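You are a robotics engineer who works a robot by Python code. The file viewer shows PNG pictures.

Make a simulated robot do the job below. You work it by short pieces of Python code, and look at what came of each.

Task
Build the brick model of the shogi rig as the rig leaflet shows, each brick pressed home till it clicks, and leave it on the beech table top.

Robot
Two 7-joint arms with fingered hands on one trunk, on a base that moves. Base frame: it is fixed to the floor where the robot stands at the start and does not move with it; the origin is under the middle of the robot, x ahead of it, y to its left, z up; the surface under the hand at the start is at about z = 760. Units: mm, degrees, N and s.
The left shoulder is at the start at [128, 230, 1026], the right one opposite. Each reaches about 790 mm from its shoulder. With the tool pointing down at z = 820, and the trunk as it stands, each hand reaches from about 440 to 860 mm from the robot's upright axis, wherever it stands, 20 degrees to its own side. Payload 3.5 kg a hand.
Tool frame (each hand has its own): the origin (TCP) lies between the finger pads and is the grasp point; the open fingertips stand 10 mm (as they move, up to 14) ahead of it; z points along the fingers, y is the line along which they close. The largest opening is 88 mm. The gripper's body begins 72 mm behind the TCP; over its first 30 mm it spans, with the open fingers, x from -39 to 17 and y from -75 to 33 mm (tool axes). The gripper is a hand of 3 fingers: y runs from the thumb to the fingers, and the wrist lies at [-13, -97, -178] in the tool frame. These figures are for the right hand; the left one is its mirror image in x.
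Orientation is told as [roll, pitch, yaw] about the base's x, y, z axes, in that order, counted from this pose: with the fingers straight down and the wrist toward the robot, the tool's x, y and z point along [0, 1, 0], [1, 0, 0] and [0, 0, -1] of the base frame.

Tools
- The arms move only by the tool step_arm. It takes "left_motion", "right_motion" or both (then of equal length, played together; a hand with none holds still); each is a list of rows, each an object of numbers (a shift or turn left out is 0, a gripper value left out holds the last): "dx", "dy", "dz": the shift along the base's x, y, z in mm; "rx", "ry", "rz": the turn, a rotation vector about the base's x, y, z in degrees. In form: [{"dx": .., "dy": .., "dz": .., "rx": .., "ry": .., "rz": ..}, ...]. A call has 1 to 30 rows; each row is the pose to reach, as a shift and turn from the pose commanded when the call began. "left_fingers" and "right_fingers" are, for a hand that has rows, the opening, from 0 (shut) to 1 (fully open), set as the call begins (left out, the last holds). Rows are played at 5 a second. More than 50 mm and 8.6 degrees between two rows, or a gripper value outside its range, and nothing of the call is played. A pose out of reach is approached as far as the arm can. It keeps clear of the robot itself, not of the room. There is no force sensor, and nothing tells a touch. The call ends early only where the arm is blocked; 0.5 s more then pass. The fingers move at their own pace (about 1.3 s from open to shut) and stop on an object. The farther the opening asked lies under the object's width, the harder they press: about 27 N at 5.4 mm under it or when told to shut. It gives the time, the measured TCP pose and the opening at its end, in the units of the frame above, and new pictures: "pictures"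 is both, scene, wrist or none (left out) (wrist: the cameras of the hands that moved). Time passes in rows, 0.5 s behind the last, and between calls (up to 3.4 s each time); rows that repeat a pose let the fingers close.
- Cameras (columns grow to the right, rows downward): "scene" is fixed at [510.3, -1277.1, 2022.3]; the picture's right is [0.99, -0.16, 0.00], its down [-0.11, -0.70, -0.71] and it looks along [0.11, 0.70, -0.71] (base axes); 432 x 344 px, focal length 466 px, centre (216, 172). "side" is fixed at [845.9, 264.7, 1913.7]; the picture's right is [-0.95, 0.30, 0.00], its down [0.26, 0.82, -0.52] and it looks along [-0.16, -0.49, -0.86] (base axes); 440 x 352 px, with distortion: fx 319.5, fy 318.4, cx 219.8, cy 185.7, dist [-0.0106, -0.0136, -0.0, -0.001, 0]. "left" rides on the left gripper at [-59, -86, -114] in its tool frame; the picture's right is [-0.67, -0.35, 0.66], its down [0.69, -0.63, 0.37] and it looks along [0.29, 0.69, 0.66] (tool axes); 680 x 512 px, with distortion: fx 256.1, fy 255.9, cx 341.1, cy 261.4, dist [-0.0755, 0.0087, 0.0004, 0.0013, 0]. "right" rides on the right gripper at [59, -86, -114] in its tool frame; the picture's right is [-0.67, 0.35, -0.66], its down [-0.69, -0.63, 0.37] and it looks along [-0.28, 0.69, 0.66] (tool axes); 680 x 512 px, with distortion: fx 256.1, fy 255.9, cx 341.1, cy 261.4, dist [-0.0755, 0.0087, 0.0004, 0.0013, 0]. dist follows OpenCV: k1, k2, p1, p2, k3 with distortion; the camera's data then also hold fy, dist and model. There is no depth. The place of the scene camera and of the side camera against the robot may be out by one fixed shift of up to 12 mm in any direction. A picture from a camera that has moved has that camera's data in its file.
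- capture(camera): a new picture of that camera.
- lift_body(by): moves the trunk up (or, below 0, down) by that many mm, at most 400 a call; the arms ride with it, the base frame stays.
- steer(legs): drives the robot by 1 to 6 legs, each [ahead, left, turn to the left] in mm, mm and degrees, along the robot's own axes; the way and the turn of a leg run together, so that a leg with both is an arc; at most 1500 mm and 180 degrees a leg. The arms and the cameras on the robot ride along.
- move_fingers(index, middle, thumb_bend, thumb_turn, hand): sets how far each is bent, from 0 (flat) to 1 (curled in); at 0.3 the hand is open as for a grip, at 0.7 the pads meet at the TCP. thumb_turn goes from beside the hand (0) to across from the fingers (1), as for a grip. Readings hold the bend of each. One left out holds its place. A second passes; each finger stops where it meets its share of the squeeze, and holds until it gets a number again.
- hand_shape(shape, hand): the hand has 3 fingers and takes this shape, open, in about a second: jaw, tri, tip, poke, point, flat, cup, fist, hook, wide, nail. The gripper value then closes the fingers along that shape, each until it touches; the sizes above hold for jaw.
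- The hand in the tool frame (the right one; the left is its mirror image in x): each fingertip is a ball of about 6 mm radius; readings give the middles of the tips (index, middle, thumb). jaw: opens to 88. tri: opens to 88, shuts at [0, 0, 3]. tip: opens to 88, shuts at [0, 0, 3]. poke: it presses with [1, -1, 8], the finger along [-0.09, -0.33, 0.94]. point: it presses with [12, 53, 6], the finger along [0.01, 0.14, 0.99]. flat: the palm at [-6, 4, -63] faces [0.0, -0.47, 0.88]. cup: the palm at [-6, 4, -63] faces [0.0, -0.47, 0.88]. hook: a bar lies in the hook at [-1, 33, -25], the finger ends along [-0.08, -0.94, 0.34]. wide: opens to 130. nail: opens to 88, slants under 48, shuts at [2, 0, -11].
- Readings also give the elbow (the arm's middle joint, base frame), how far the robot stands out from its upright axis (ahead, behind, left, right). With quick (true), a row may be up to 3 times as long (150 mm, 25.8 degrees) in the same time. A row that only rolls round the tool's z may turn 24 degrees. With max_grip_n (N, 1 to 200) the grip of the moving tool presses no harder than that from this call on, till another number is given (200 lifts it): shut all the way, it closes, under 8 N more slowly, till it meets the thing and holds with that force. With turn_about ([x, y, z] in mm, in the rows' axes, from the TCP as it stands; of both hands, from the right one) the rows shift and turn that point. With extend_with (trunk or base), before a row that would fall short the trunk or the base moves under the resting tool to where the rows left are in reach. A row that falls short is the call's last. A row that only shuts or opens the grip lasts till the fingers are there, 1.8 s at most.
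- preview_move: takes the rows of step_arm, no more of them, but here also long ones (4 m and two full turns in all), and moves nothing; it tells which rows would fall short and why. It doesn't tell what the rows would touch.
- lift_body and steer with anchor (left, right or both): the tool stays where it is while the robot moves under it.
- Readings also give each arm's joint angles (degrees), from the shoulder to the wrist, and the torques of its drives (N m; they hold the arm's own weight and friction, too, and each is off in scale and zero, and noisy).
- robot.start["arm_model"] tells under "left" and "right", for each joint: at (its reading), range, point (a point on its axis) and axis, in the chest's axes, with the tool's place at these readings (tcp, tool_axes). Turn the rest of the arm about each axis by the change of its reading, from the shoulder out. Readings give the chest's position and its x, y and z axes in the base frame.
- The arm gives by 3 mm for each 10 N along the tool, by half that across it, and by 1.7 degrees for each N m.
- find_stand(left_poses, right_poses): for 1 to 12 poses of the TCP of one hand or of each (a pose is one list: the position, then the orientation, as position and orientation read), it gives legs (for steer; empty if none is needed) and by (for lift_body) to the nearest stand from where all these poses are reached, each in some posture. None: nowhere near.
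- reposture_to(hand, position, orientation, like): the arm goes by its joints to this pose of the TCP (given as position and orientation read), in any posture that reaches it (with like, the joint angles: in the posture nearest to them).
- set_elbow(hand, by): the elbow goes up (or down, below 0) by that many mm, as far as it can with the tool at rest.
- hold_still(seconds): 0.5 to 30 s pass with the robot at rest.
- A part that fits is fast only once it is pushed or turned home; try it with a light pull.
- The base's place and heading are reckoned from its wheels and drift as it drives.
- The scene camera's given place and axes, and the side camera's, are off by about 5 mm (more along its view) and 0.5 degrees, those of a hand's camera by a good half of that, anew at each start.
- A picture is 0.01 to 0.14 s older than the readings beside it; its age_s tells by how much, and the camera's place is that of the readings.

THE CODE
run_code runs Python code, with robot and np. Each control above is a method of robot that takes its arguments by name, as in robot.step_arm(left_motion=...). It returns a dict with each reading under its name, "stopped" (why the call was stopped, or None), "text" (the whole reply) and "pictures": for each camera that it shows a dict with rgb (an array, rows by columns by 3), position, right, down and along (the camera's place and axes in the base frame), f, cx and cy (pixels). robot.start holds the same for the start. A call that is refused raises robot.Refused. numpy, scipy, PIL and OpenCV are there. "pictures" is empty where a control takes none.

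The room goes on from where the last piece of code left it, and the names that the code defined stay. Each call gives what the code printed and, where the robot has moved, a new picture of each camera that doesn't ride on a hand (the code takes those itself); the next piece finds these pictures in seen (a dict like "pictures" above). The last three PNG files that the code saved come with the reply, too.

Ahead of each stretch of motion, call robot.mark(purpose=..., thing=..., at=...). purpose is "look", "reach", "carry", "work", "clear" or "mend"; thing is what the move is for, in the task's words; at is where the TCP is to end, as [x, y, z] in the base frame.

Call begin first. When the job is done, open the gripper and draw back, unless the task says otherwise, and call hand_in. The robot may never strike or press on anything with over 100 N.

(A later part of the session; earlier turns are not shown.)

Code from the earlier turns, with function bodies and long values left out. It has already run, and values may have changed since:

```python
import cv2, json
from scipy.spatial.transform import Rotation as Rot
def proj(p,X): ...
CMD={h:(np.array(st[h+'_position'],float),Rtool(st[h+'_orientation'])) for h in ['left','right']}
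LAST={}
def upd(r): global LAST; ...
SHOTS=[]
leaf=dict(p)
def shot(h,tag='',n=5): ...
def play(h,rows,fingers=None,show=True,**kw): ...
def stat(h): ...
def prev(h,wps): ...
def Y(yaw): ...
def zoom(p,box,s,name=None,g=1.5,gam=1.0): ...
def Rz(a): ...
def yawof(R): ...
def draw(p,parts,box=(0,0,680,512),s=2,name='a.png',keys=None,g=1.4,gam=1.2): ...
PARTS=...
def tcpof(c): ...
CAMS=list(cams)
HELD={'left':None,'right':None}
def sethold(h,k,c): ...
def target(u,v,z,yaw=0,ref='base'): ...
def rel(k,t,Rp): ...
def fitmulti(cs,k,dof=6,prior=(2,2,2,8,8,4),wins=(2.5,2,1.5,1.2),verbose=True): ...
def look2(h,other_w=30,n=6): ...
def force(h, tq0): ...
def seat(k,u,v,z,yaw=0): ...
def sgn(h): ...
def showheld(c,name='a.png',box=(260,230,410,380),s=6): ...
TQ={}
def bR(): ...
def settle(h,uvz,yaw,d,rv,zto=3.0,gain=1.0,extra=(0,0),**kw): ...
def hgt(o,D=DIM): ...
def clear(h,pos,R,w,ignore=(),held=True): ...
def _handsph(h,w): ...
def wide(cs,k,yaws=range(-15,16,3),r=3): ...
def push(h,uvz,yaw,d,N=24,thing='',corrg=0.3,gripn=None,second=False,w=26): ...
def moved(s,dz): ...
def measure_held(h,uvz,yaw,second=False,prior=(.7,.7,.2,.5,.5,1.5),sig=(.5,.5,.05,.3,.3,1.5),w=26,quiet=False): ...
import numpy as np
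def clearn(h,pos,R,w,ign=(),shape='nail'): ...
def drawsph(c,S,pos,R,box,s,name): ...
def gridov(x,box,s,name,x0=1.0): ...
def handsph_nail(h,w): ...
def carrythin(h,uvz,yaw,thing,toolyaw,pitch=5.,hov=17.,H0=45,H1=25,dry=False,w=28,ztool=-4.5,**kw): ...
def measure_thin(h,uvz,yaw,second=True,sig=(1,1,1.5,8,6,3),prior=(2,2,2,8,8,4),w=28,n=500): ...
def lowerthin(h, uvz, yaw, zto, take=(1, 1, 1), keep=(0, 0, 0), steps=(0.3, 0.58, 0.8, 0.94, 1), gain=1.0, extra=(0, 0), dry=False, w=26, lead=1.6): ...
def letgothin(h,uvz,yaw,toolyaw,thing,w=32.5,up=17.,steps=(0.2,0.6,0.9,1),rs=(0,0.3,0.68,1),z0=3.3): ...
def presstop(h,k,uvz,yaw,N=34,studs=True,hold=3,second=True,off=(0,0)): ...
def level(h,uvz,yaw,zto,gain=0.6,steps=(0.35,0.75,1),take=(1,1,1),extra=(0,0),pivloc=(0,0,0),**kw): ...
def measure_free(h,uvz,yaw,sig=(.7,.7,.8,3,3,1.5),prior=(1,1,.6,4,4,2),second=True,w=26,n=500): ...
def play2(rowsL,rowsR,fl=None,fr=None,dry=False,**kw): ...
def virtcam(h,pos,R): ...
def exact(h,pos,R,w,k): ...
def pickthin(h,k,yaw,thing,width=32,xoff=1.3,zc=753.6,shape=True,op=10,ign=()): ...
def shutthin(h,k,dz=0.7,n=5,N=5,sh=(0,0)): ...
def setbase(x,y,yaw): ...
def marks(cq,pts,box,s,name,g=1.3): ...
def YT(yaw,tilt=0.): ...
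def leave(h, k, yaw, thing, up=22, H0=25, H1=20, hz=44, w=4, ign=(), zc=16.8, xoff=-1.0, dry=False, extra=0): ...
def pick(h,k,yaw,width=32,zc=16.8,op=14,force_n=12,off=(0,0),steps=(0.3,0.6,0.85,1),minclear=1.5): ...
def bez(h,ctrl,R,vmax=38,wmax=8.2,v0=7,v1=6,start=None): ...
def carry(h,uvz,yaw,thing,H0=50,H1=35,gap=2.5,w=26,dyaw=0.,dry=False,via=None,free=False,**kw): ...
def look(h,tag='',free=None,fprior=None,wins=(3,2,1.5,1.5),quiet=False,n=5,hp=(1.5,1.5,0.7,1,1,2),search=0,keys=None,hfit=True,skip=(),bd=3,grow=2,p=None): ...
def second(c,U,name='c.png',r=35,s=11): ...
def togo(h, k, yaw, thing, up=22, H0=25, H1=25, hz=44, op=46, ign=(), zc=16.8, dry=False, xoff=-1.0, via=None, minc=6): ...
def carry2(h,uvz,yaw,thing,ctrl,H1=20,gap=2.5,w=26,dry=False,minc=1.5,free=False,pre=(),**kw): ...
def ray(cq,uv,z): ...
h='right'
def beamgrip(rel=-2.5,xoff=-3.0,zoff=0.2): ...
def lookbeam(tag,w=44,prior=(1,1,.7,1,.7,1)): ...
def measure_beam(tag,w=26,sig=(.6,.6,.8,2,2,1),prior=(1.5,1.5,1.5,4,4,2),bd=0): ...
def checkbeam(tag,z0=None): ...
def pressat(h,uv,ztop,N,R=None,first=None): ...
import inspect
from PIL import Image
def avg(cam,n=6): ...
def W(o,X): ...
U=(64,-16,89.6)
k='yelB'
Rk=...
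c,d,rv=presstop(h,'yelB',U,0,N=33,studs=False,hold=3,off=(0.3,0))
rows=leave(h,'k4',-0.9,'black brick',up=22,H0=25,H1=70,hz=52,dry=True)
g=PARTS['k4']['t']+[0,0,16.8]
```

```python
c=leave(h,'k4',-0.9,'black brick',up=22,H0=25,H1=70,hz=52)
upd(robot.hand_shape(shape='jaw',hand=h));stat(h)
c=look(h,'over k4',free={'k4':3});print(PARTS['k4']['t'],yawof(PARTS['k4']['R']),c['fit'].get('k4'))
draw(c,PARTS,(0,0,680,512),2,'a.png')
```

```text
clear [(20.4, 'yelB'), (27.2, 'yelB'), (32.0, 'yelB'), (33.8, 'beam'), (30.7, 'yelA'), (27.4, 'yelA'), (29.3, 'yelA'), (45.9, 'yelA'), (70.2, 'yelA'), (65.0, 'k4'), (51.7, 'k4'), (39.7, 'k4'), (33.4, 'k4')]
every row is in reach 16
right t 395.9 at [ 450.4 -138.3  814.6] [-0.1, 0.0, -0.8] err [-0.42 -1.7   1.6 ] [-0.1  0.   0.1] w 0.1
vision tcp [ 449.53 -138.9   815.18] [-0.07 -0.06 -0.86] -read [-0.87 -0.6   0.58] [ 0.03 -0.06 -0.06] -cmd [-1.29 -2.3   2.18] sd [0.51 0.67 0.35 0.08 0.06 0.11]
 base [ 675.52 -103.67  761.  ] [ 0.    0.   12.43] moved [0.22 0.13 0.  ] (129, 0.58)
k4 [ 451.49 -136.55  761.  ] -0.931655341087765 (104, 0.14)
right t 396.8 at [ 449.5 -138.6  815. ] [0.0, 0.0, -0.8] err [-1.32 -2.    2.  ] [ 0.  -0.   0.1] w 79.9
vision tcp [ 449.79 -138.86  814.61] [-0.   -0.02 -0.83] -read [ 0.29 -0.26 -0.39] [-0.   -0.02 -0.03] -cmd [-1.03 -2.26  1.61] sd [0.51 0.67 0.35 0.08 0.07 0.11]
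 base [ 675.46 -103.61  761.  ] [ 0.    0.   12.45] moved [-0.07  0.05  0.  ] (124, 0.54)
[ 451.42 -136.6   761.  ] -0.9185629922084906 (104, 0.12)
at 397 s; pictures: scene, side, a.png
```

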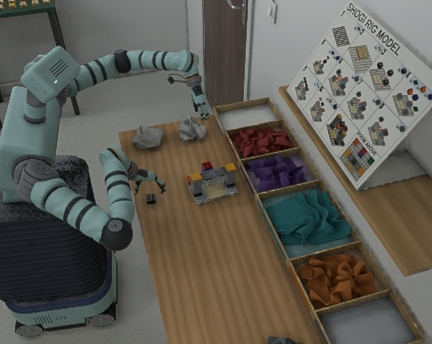

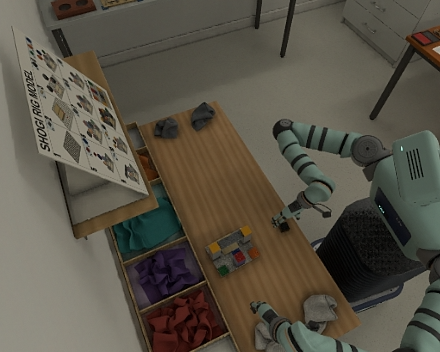

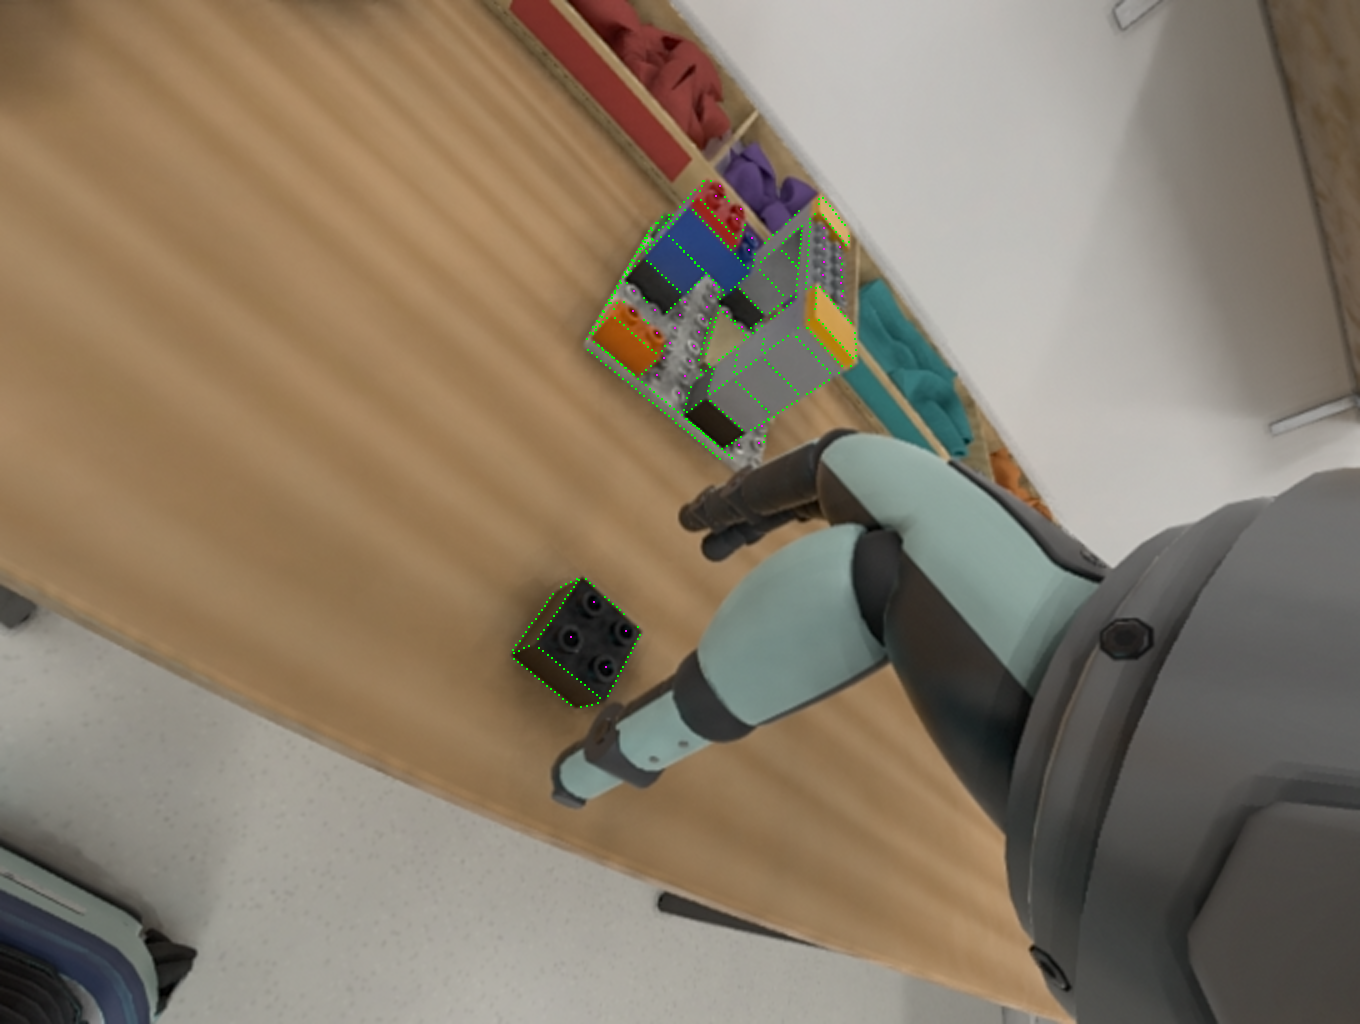

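```python
c=pick(h,'k4',-0.9,zc=16.8,steps=(0.14,0.38,0.64,0.85,0.96,1))
showheld(c)
print({k_:(type(v).__name__,getattr(v,'shape',None)) for k_,v in leaf.items()})
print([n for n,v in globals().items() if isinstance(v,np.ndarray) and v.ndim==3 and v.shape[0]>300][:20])
```

```text
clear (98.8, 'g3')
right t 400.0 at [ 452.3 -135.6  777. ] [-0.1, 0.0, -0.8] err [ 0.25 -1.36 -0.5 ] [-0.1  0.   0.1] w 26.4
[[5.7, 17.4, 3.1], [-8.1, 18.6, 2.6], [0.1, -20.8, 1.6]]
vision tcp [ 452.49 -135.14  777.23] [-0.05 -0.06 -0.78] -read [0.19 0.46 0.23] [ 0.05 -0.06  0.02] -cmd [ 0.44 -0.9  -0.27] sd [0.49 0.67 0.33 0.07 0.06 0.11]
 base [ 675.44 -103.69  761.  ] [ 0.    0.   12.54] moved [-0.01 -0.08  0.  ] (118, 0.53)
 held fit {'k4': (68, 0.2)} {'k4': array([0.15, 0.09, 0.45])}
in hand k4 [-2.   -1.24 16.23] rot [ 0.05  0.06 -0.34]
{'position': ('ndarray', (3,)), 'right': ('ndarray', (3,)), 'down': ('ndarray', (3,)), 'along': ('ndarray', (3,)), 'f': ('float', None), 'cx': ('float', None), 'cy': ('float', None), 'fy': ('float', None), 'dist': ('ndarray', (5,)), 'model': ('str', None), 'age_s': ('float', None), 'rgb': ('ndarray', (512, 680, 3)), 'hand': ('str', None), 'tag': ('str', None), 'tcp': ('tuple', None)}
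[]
at 400 s; pictures: scene, side, a.png
```

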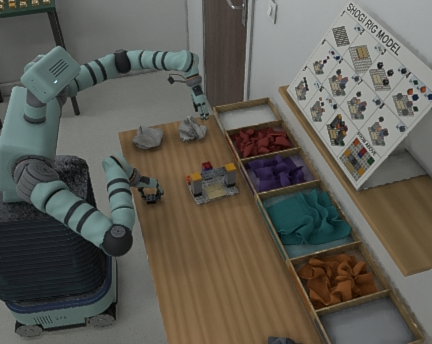

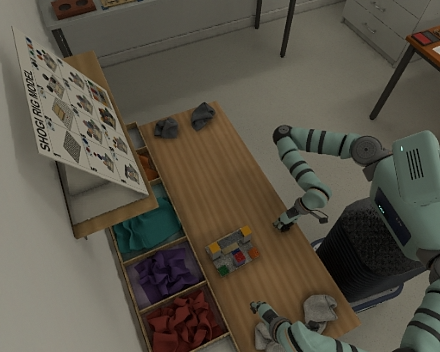

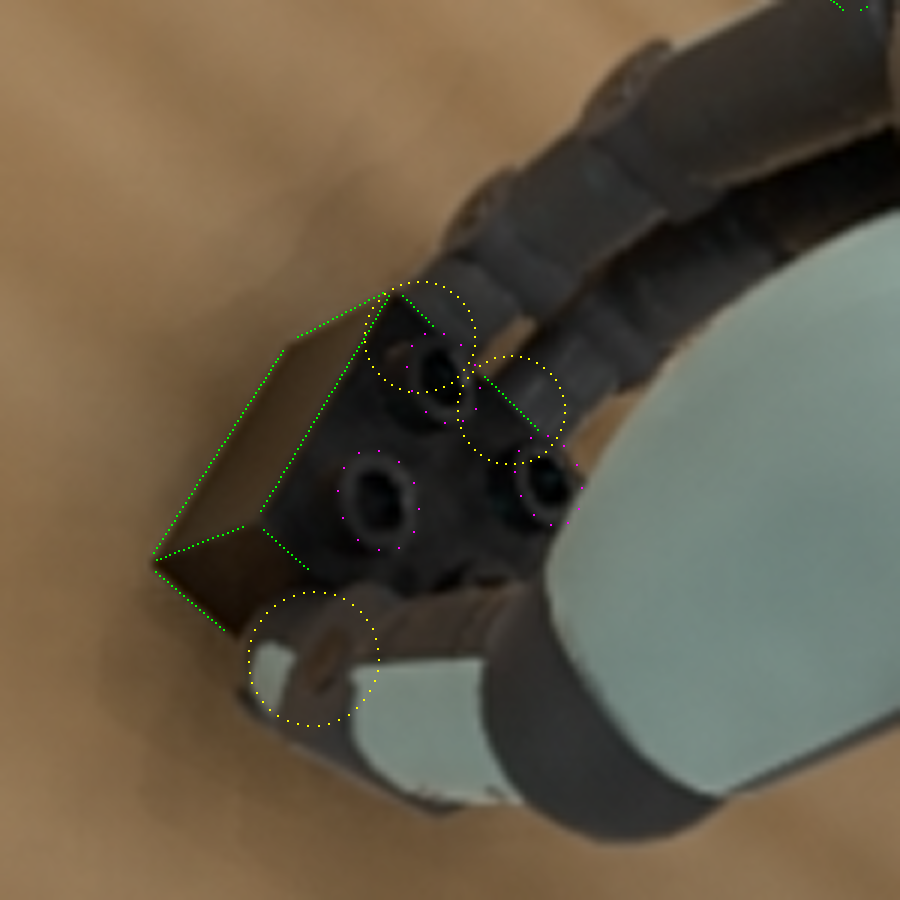

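```python
print([(i,s['hand'],s['tag']) for i,s in enumerate(SHOTS[:10])])
zoom(leaf,(0,0,680,512),2,'b.png',g=1.2)
U=(0,-16,89.6)
p_,R_=CMD[h]
rows=carry2(h,U,0,'black brick',[p_+[0,0,90],np.r_[560,-128,915]],H1=32,dry=True)
for p_,R_ in rows: print(np.round(p_,1),round(yawof(R_)-90,1),clear(h,p_,R_,26))
```

```text
[(0, 'right', 'leaf1'), (1, 'left', 'start'), (2, 'right', 'leaf'), (3, 'right', 'in1'), (4, 'right', 'in2'), (5, 'left', 'see right hand'), (6, 'right', 'over tanA'), (7, 'right', 'at tanA'), (8, 'right', 'again'), (9, 'right', 'closed tanA')]
clear [(101.3, 'g1'), (99.0, 'g6'), (89.9, 'g6'), (70.7, 'yelA'), (53.0, 'yelA'), (35.8, 'yelA'), (21.8, 'yelA'), (25.8, 'yelA'), (24.6, 'yelA'), (20.7, 'beam'), (11.9, 'beam'), (6.5, 'beam'), (3.7, 'beam'), (2.5, 'beam')] every row is in reach 14
[ 452.3 -134.2  784. ] -0.4 (101.3, 'g1')
[ 454.7 -134.1  799.7] 0.7 (99.0, 'g6')
[ 463.9 -133.5  823.1] 2.0 (89.9, 'g6')
[ 485.3 -132.1  850.1] 3.3 (70.7, 'yelA')
[ 514.  -130.2  870.8] 4.7 (53.0, 'yelA')
[ 546.2 -127.8  885.4] 6.0 (35.8, 'yelA')
[ 580.4 -125.3  894.8] 7.3 (21.8, 'yelA')
[ 615.5 -122.5  899. ] 8.6 (25.8, 'yelA')
[ 646.2 -120.   897.8] 10.0 (24.6, 'yelA')
[ 667.7 -118.1  891.9] 11.3 (20.7, 'beam')
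[ 678.3 -117.2  883.1] 12.4 (11.9, 'beam')
[ 679.7 -117.1  877.7] 12.9 (6.5, 'beam')
[ 679.7 -117.1  874.9] 12.9 (3.7, 'beam')
[ 679.7 -117.1  873.7] 12.9 (2.5, 'beam')
at 400 s; pictures: scene, side, b.png
```

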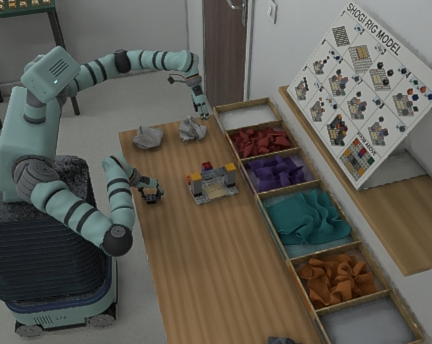

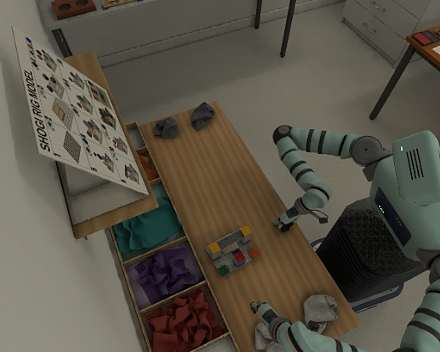

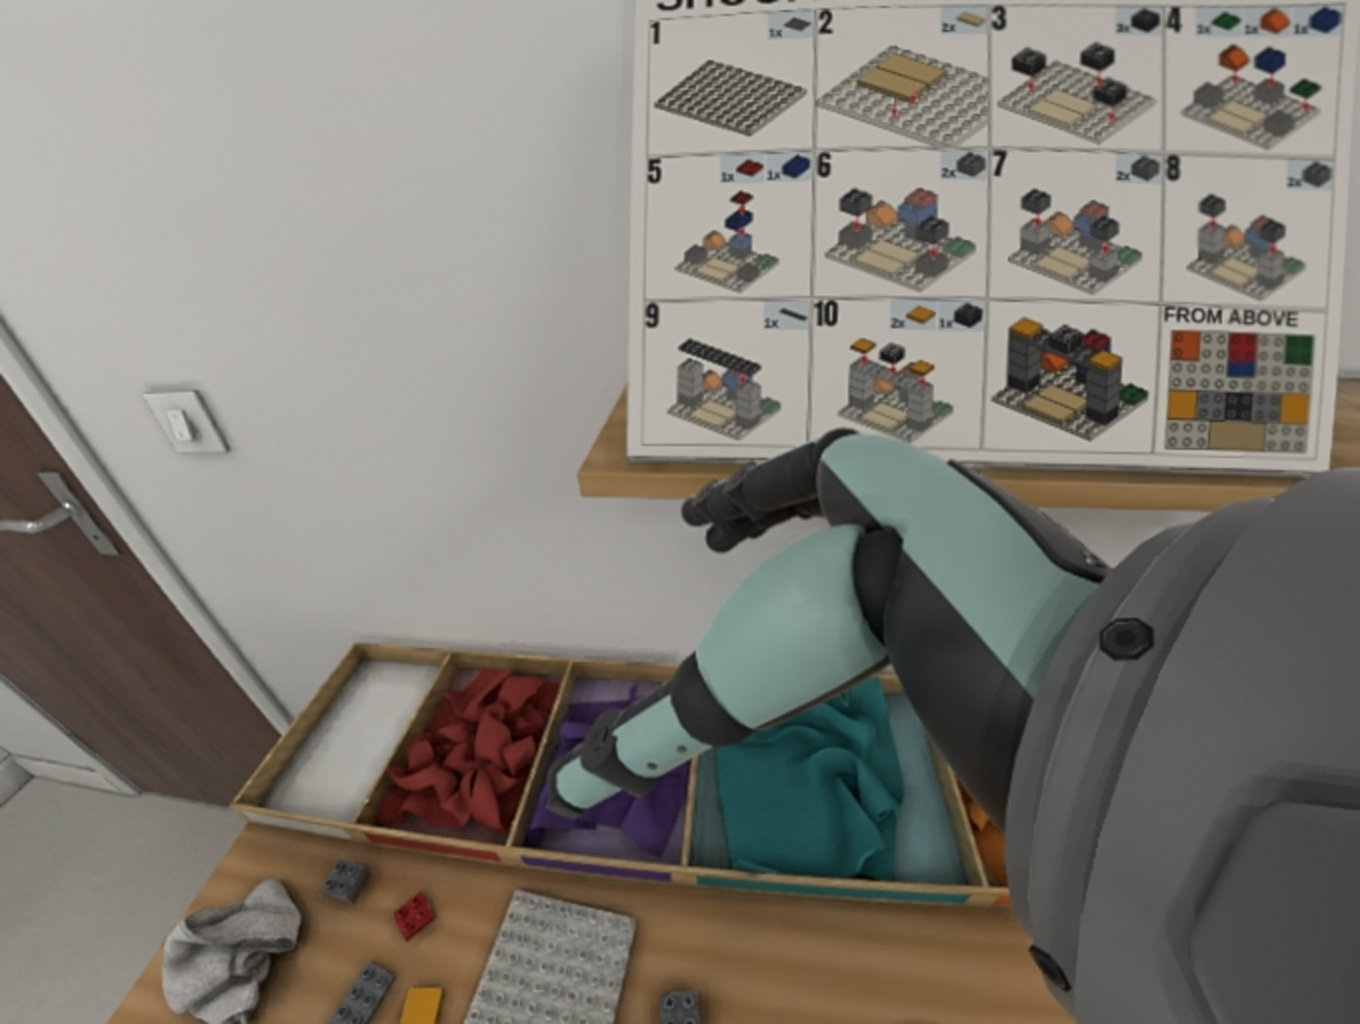

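```python
p_,R_=CMD[h]
c,d,rv=carry2(h,U,0,'black brick',[p_+[0,0,90],np.r_[560,-128,915]],H1=32,second=True)
showheld(c);second(c,U)
```

```text
clear [(101.3, 'g1'), (99.0, 'g6'), (89.9, 'g6'), (70.7, 'yelA'), (53.0, 'yelA'), (35.8, 'yelA'), (21.8, 'yelA'), (25.8, 'yelA'), (24.6, 'yelA'), (20.7, 'beam'), (11.9, 'beam'), (6.5, 'beam'), (3.7, 'beam'), (2.5, 'beam')] every row is in reach 14
right t 403.1 at [ 679.1 -117.   872.9] [-0.1, 0.1, 12.7] err [-0.56  0.07 -0.83] [-0.09  0.15 -0.18] w 25.7
vision tcp [ 679.07 -116.93  873.2 ] [-0.11  0.07 12.7 ] -read [-0.03  0.07  0.3 ] [-0.   -0.03  0.  ] -cmd [-0.6   0.14 -0.53] sd [0.9  0.9  0.12 0.06 0.05 0.15]
 base [ 674.85 -104.45  761.  ] [ 0.    0.   12.41] moved [-0.59 -0.76  0.  ] (119, 0.22)
 multi k4 [(59, 0.41), (20, 0.73)] sd [0.22 0.19 0.18 0.41 0.43 0.49]
in hand k4 [-1.06 -1.6  16.17] rot [1.59 0.38 0.51]
REL [-0.18  1.81  6.44] [1.35 0.77 0.79]
at 403 s; pictures: scene, side, a.png, c.png
```

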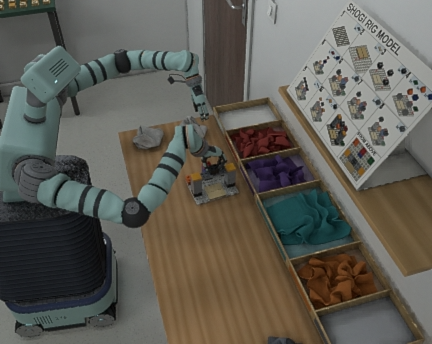

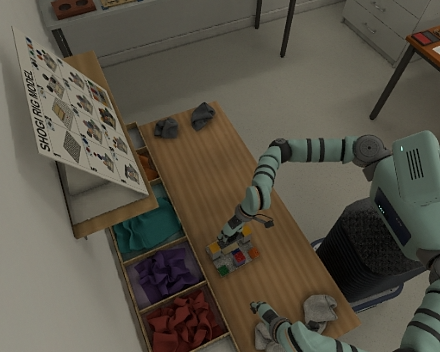

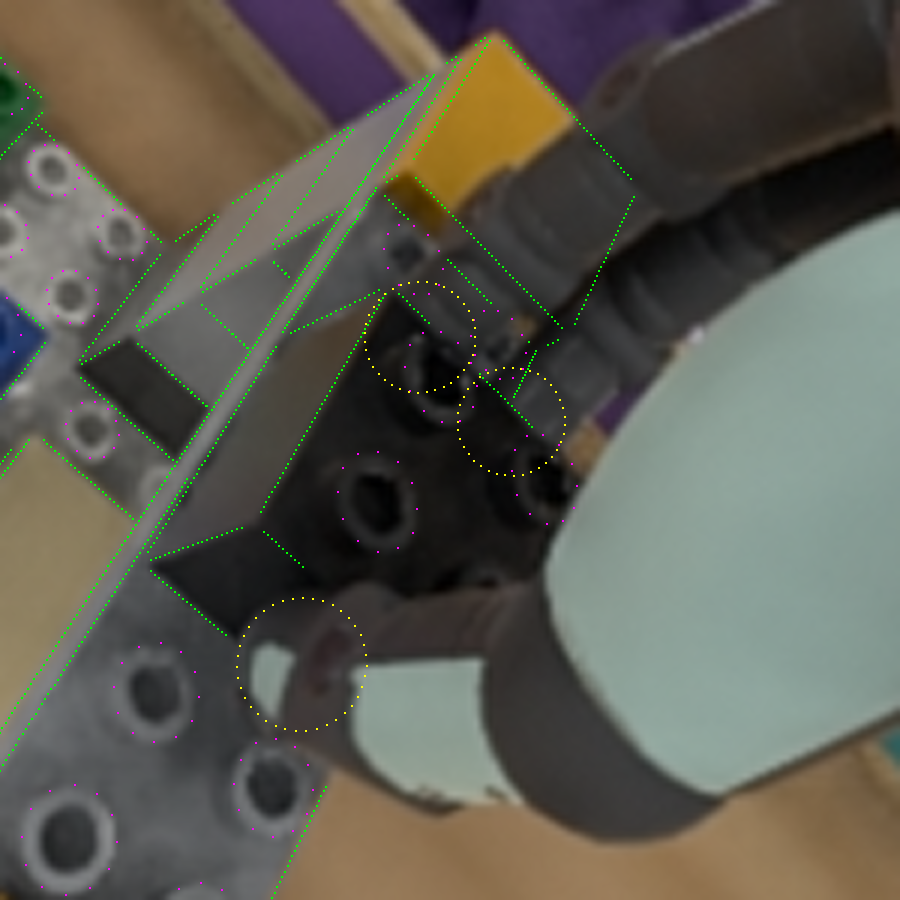

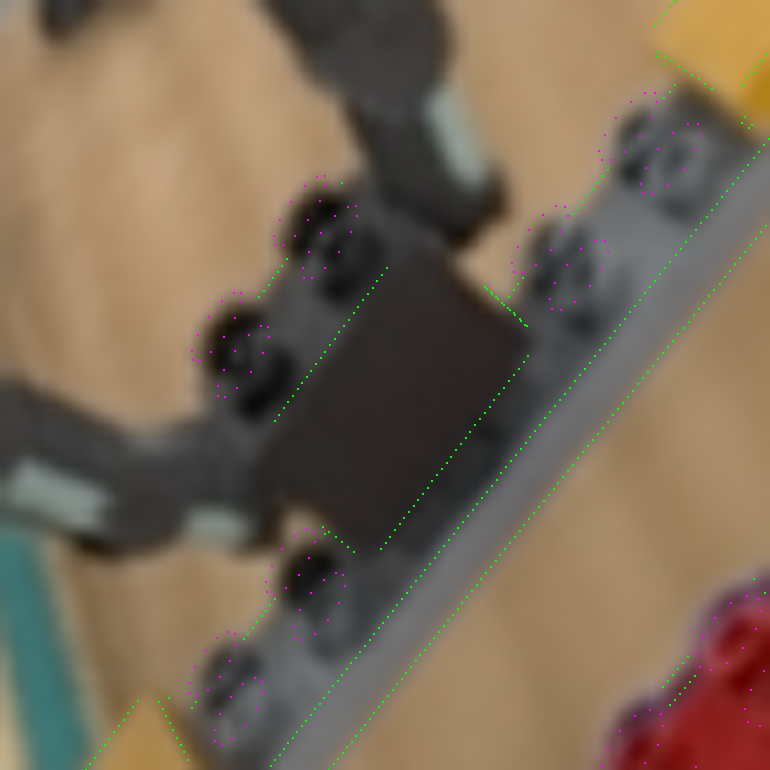

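```python
s0=[s for s in SHOTS if s['tag']=='k4 closed'][-1];s1=[s for s in SHOTS if s['tag']=='k4 hover'][-1]
box=(280,272,364,344)
a=np.array(zoom(s0,box,10,g=3.0,gam=1.4));b=np.array(zoom(s1,box,10,g=3.0,gam=1.4))
Image.fromarray(np.hstack([a,b])).save('a.png')
g0=s0['f32'].mean(2)[283:328,310:358];g1=s1['f32'].mean(2)[283:328,310:358]
wm=np.eye(2,3,dtype=np.float32)
cc,wm=cv2.findTransformECC(g0.astype(np.float32),g1.astype(np.float32),wm,cv2.MOTION_TRANSLATION);print(cc,wm)
pos,Rv=tcpof(c);tt,Rp=target(*U)
cc0=[x for x in CAMS if x['tag']=='k4 closed'][-1];p0_,R0v=tcpof(cc0)
Rk=Rv@R0v.T@Rz(-0.78-0.34+0.0)
PARTS['k4'].update(t=pos+Rv@[-2.0,-1.24,16.23],R=Rk);print(rel('k4',tt,bR()))
fitmulti([c,c['second']],'k4',prior=(.3,.3,.1,.3,.3,.6),wins=(1.2,1.0));d,rv=rel('k4',tt,bR());print(d,rv,Rv.T@(PARTS['k4']['t']-pos))
showheld(c,'b.png');second(c,U)
```

```text
0.972326426642881 [[1.   0.   0.01]
 [0.   1.   0.1 ]]
Traceback (most recent call last):
  File "code244", line 10, in <module>
    cc0=[x for x in CAMS if x['tag']=='k4 closed'][-1];p0_,R0v=tcpof(cc0)
                            ~^^^^^^^
KeyError: 'tag'
at 403 s; pictures: a.png
```

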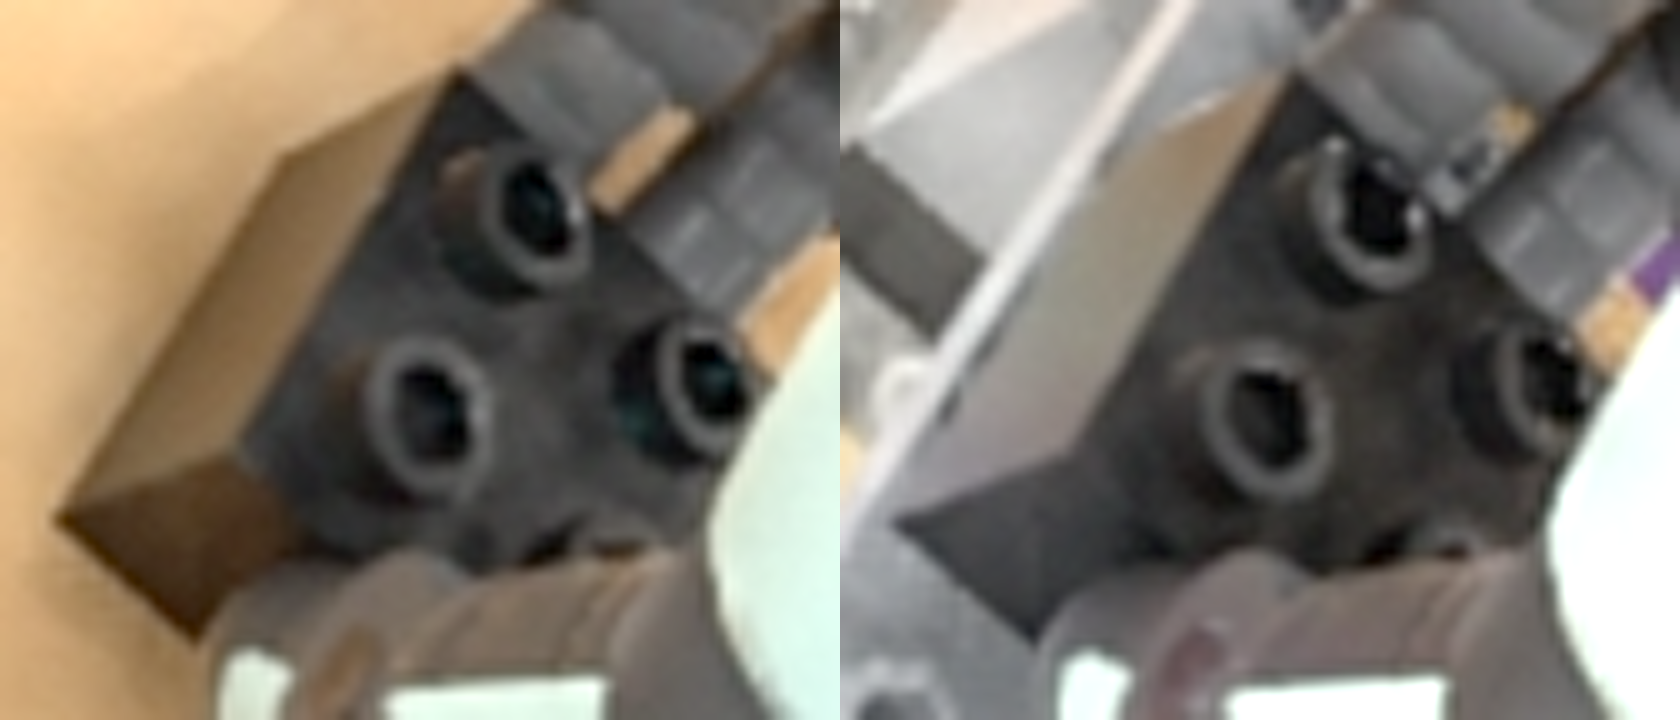

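```python
pos,Rv=tcpof(c);tt,Rp=target(*U)
HK=(np.array([-1.9,-1.3,16.23]),Y(0).T@Rz(-0.3))
def rigid(c):
    pos,Rv=tcpof(c);tt,Rp=target(*U);PARTS['k4'].update(t=pos+Rv@HK[0],R=Rv@HK[1]);HELD[h]=('k4',HK[0].copy(),HK[1].copy())
    d,_=rel('k4',tt,bR());rv=Rot.from_matrix(PARTS['k4']['R']@Rp.T).as_rotvec(degrees=True);print('RIGID',d,rv);return d,rv
d,rv=rigid(c)
c,d_,rv_=settle(h,U,0,d,rv,zto=3.0,gain=0.65,second=True,prior=(.3,.3,.15,.3,.3,.6),sig=None)
d,rv=rigid(c)
showheld(c);second(c,U)
```

```text
RIGID [0.12 0.97 6.38] [-0.12  0.04 -0.01]
F [-2.41 -1.45  1.5 ]
vision tcp [ 679.48 -116.12  870.24] [-0.1   0.01 12.69] -read [-0.12 -0.02  0.04] [-0.01  0.01 -0.01] -cmd [-0.24  1.59 -0.11] sd [0.9  0.9  0.12 0.06 0.05 0.15]
 base [ 674.74 -102.97  761.  ] [ 0.    0.   12.62] moved [-0.11  1.48  0.  ] (120, 0.17)
 multi k4 [(48, 0.19), (12, 0.42)] sd [0.17 0.14 0.14 0.27 0.28 0.37]
in hand k4 [-1.9  -1.39 16.24] rot [-0.04  0.02 -0.08]
REL [0.36 0.2  3.4 ] [-0.15  0.   -0.01]
RIGID [0.45 0.2  3.41] [-0.1  -0.01 -0.23]
at 404 s; pictures: scene, side, a.png, c.png
```

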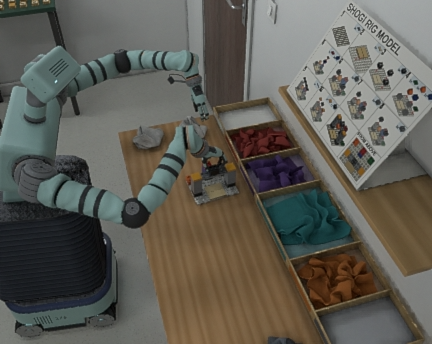

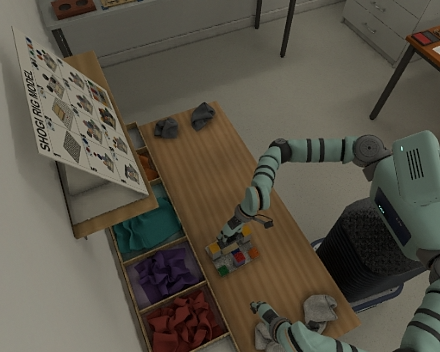

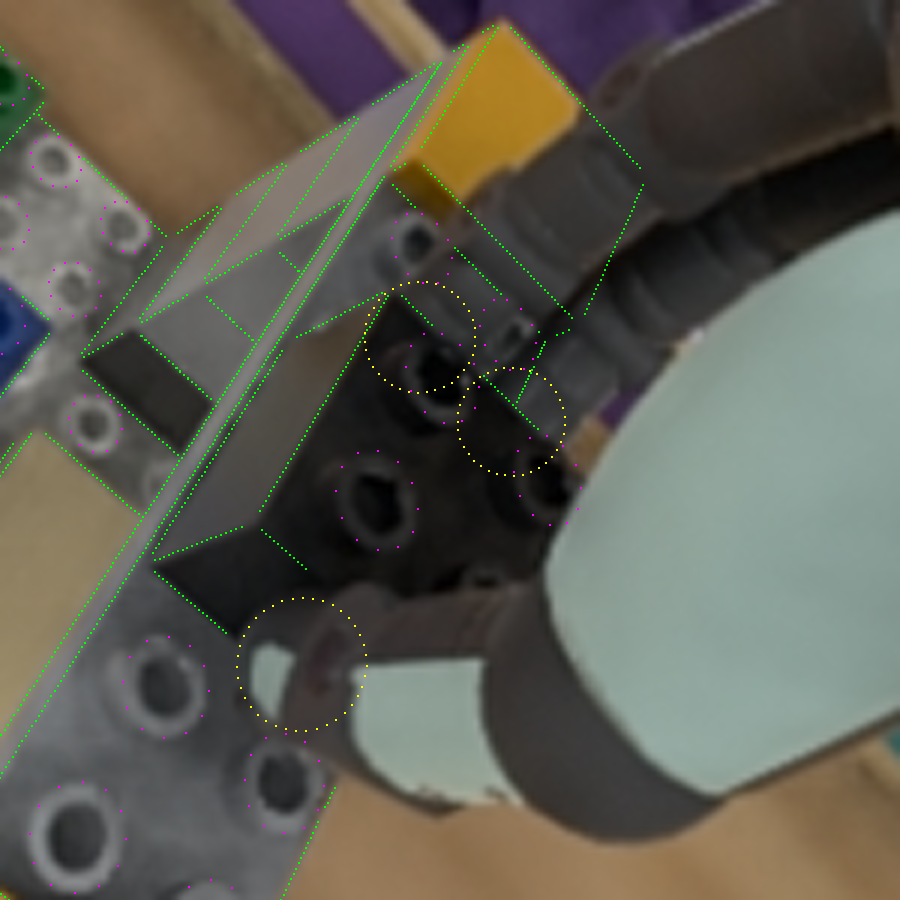

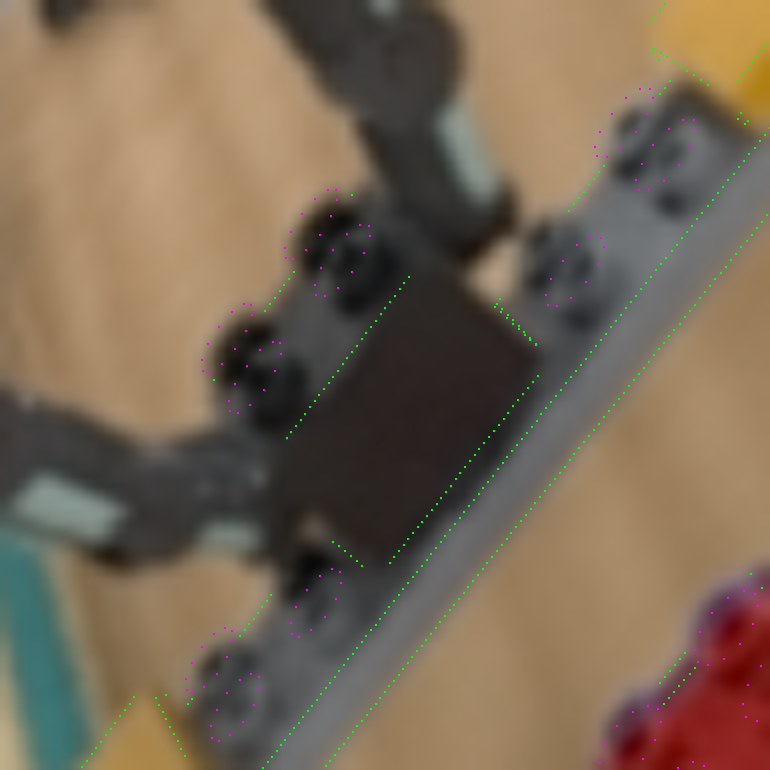

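```python
c,d,rv=push(h,U,0,d,30,'black brick',corrg=0.5,gripn=18,second=True)
c['second']=look2(h,26)
showheld(c);second(c,U)
```

```text
F [ 0.18 -0.08 26.99] [[5.7, 17.4, 3.1], [-9.1, 18.0, 3.3], [0.5, -20.7, 1.7]]
vision tcp [ 679.27 -116.92  864.55] [-0.07 -0.37 12.7 ] -read [-0.13  0.08 -0.15] [0.02 0.03 0.  ] -cmd [-0.26  0.93  8.82] sd [0.9  0.9  0.11 0.06 0.05 0.15]
 base [ 675.  -104.1  761. ] [ 0.    0.   12.64] moved [ 0.26 -1.13  0.  ] (125, 0.28)
 multi k4 [(62, 0.18), (17, 0.41)] sd [0.34 0.16 0.34 0.5  0.82 0.42]
in hand k4 [-2.45 -1.25 14.11] rot [-0.14  0.23 -0.11]
 multi k4 [(61, 0.25), (18, 0.27)] sd [0.05 0.05 0.24 0.35 0.75 0.1 ]
REL free [ 0.2   0.09 -0.17] [-0.17 -0.19 -0.05]  centred [ 0.01  0.01 -0.05] [-0.53  0.34 -0.01]
at 406 s; pictures: scene, side, a.png, c.png
```

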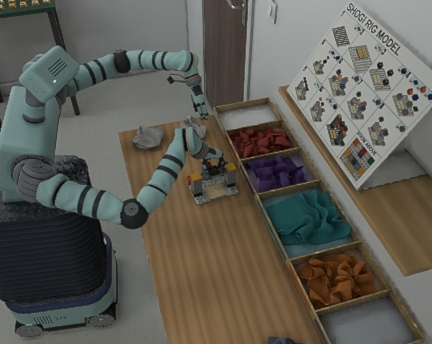

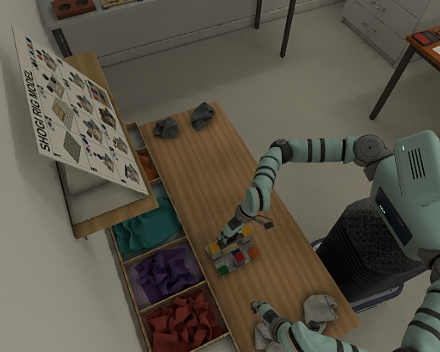

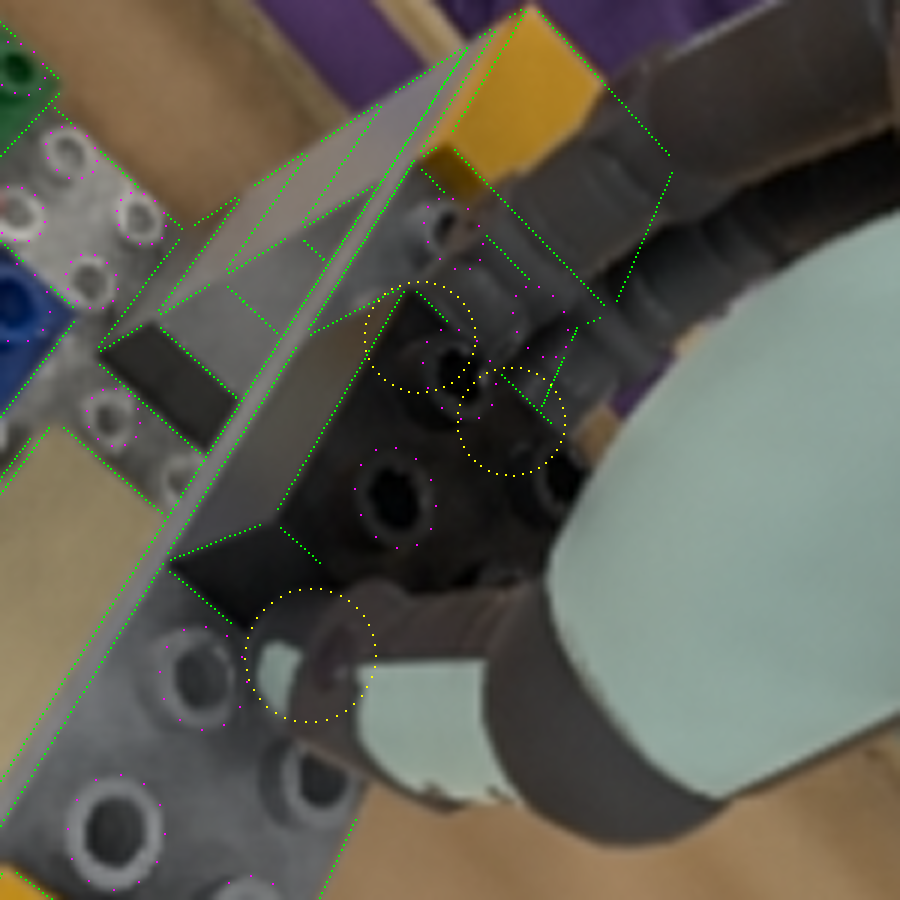

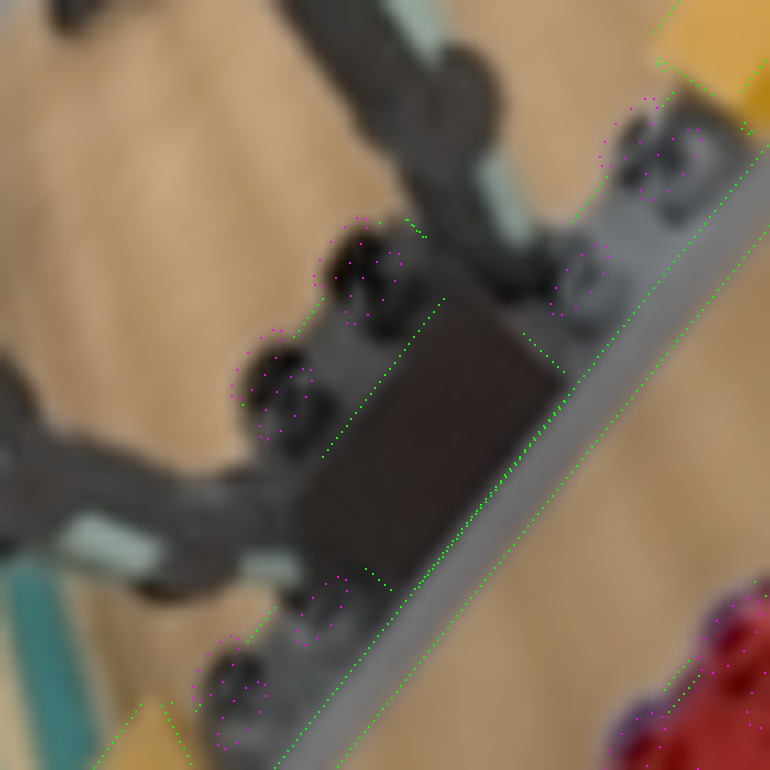

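```python
qA=c['second'];cA=c
p_,R_=CMD[h];print(p_)
robot.mark(purpose='work',thing='black brick',at=[float(p_[0]),float(p_[1]),868.0])
play(h,[(np.r_[p_[:2],z],R_) for z in (p_[2]-1.5,p_[2]-1.5,860.5,865.0,867.2,868.4)]);print('F',force(h,TQ[h]),LAST[h+'_fingertips'])
seat('k4',*U);HELD[h]=None
pL=shot('left','pull',6);pR=shot(h,'pull',6)
uv=proj(qA,target(0,0,50)[0][None])[0];box=(int(uv[0]-95),max(0,int(uv[1]-100)),int(uv[0]+95),int(uv[1]+90))
Image.fromarray(np.hstack([np.array(zoom(qA,box,5,g=1.5)),np.array(zoom(pL,box,5,g=1.5))])).save('a.png')
def shift(a,b,X,r=9):
    u=proj(a,np.array(X)[None])[0].round().astype(int);sl=np.s_[u[1]-r:u[1]+r,u[0]-r:u[0]+r];wm=np.eye(2,3,dtype=np.float32)
    try: cc,wm=cv2.findTransformECC(a['f32'].mean(2)[sl].astype(np.float32),b['f32'].mean(2)[sl].astype(np.float32),wm,cv2.MOTION_TRANSLATION)
    except Exception as e: return None
    up=proj(a,np.array(X)[None]+[0,0,1])[0]-proj(a,np.array(X)[None])[0]
    return round(float(wm[:,2]@up/(up@up)),2),wm[:,2].round(2),round(cc,3)
for n,uvz in dict(k4=(0,0,100),yelA=(-64,0,93),yelB=(64,0,93),k1=(-64,0,22),k3=(64,0,22),orange=(-64,48,22),green=(64,48,14),red=(0,48,72)).items(): print(n,shift(qA,pL,target(*uvz)[0]))
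zoom(pR,(180,150,440,400),4,'b.png')
```

```text
[ 679.52 -117.85  855.73]
right t 407.2 at [ 679.5 -118.2  868.9] [-0.2, 0.1, 12.7] err [-0.02 -0.35  0.5 ] [-0.18  0.12 -0.19] w 24.5
F [-0.75 -0.49 -2.75] [[5.7, 17.4, 3.1], [-9.1, 19.2, 2.8], [0.5, -20.7, 1.7]]
k4 (1.63, array([-0.15, -1.69], dtype=float32), 0.991)
yelA (0.55, array([-2.23,  1.37], dtype=float32), 0.996)
yelB None
k1 (2.89, array([ 0.38, -2.68], dtype=float32), 0.986)
k3 (2.02, array([ 0.6 , -2.79], dtype=float32), 0.993)
orange (2.43, array([ 1.1 , -2.92], dtype=float32), 0.652)
green (1.12, array([-0.06, -1.03], dtype=float32), 0.982)
red (0.67, array([ 0.93, -1.79], dtype=float32), 0.976)
at 407 s; pictures: scene, side, a.png, b.png
```

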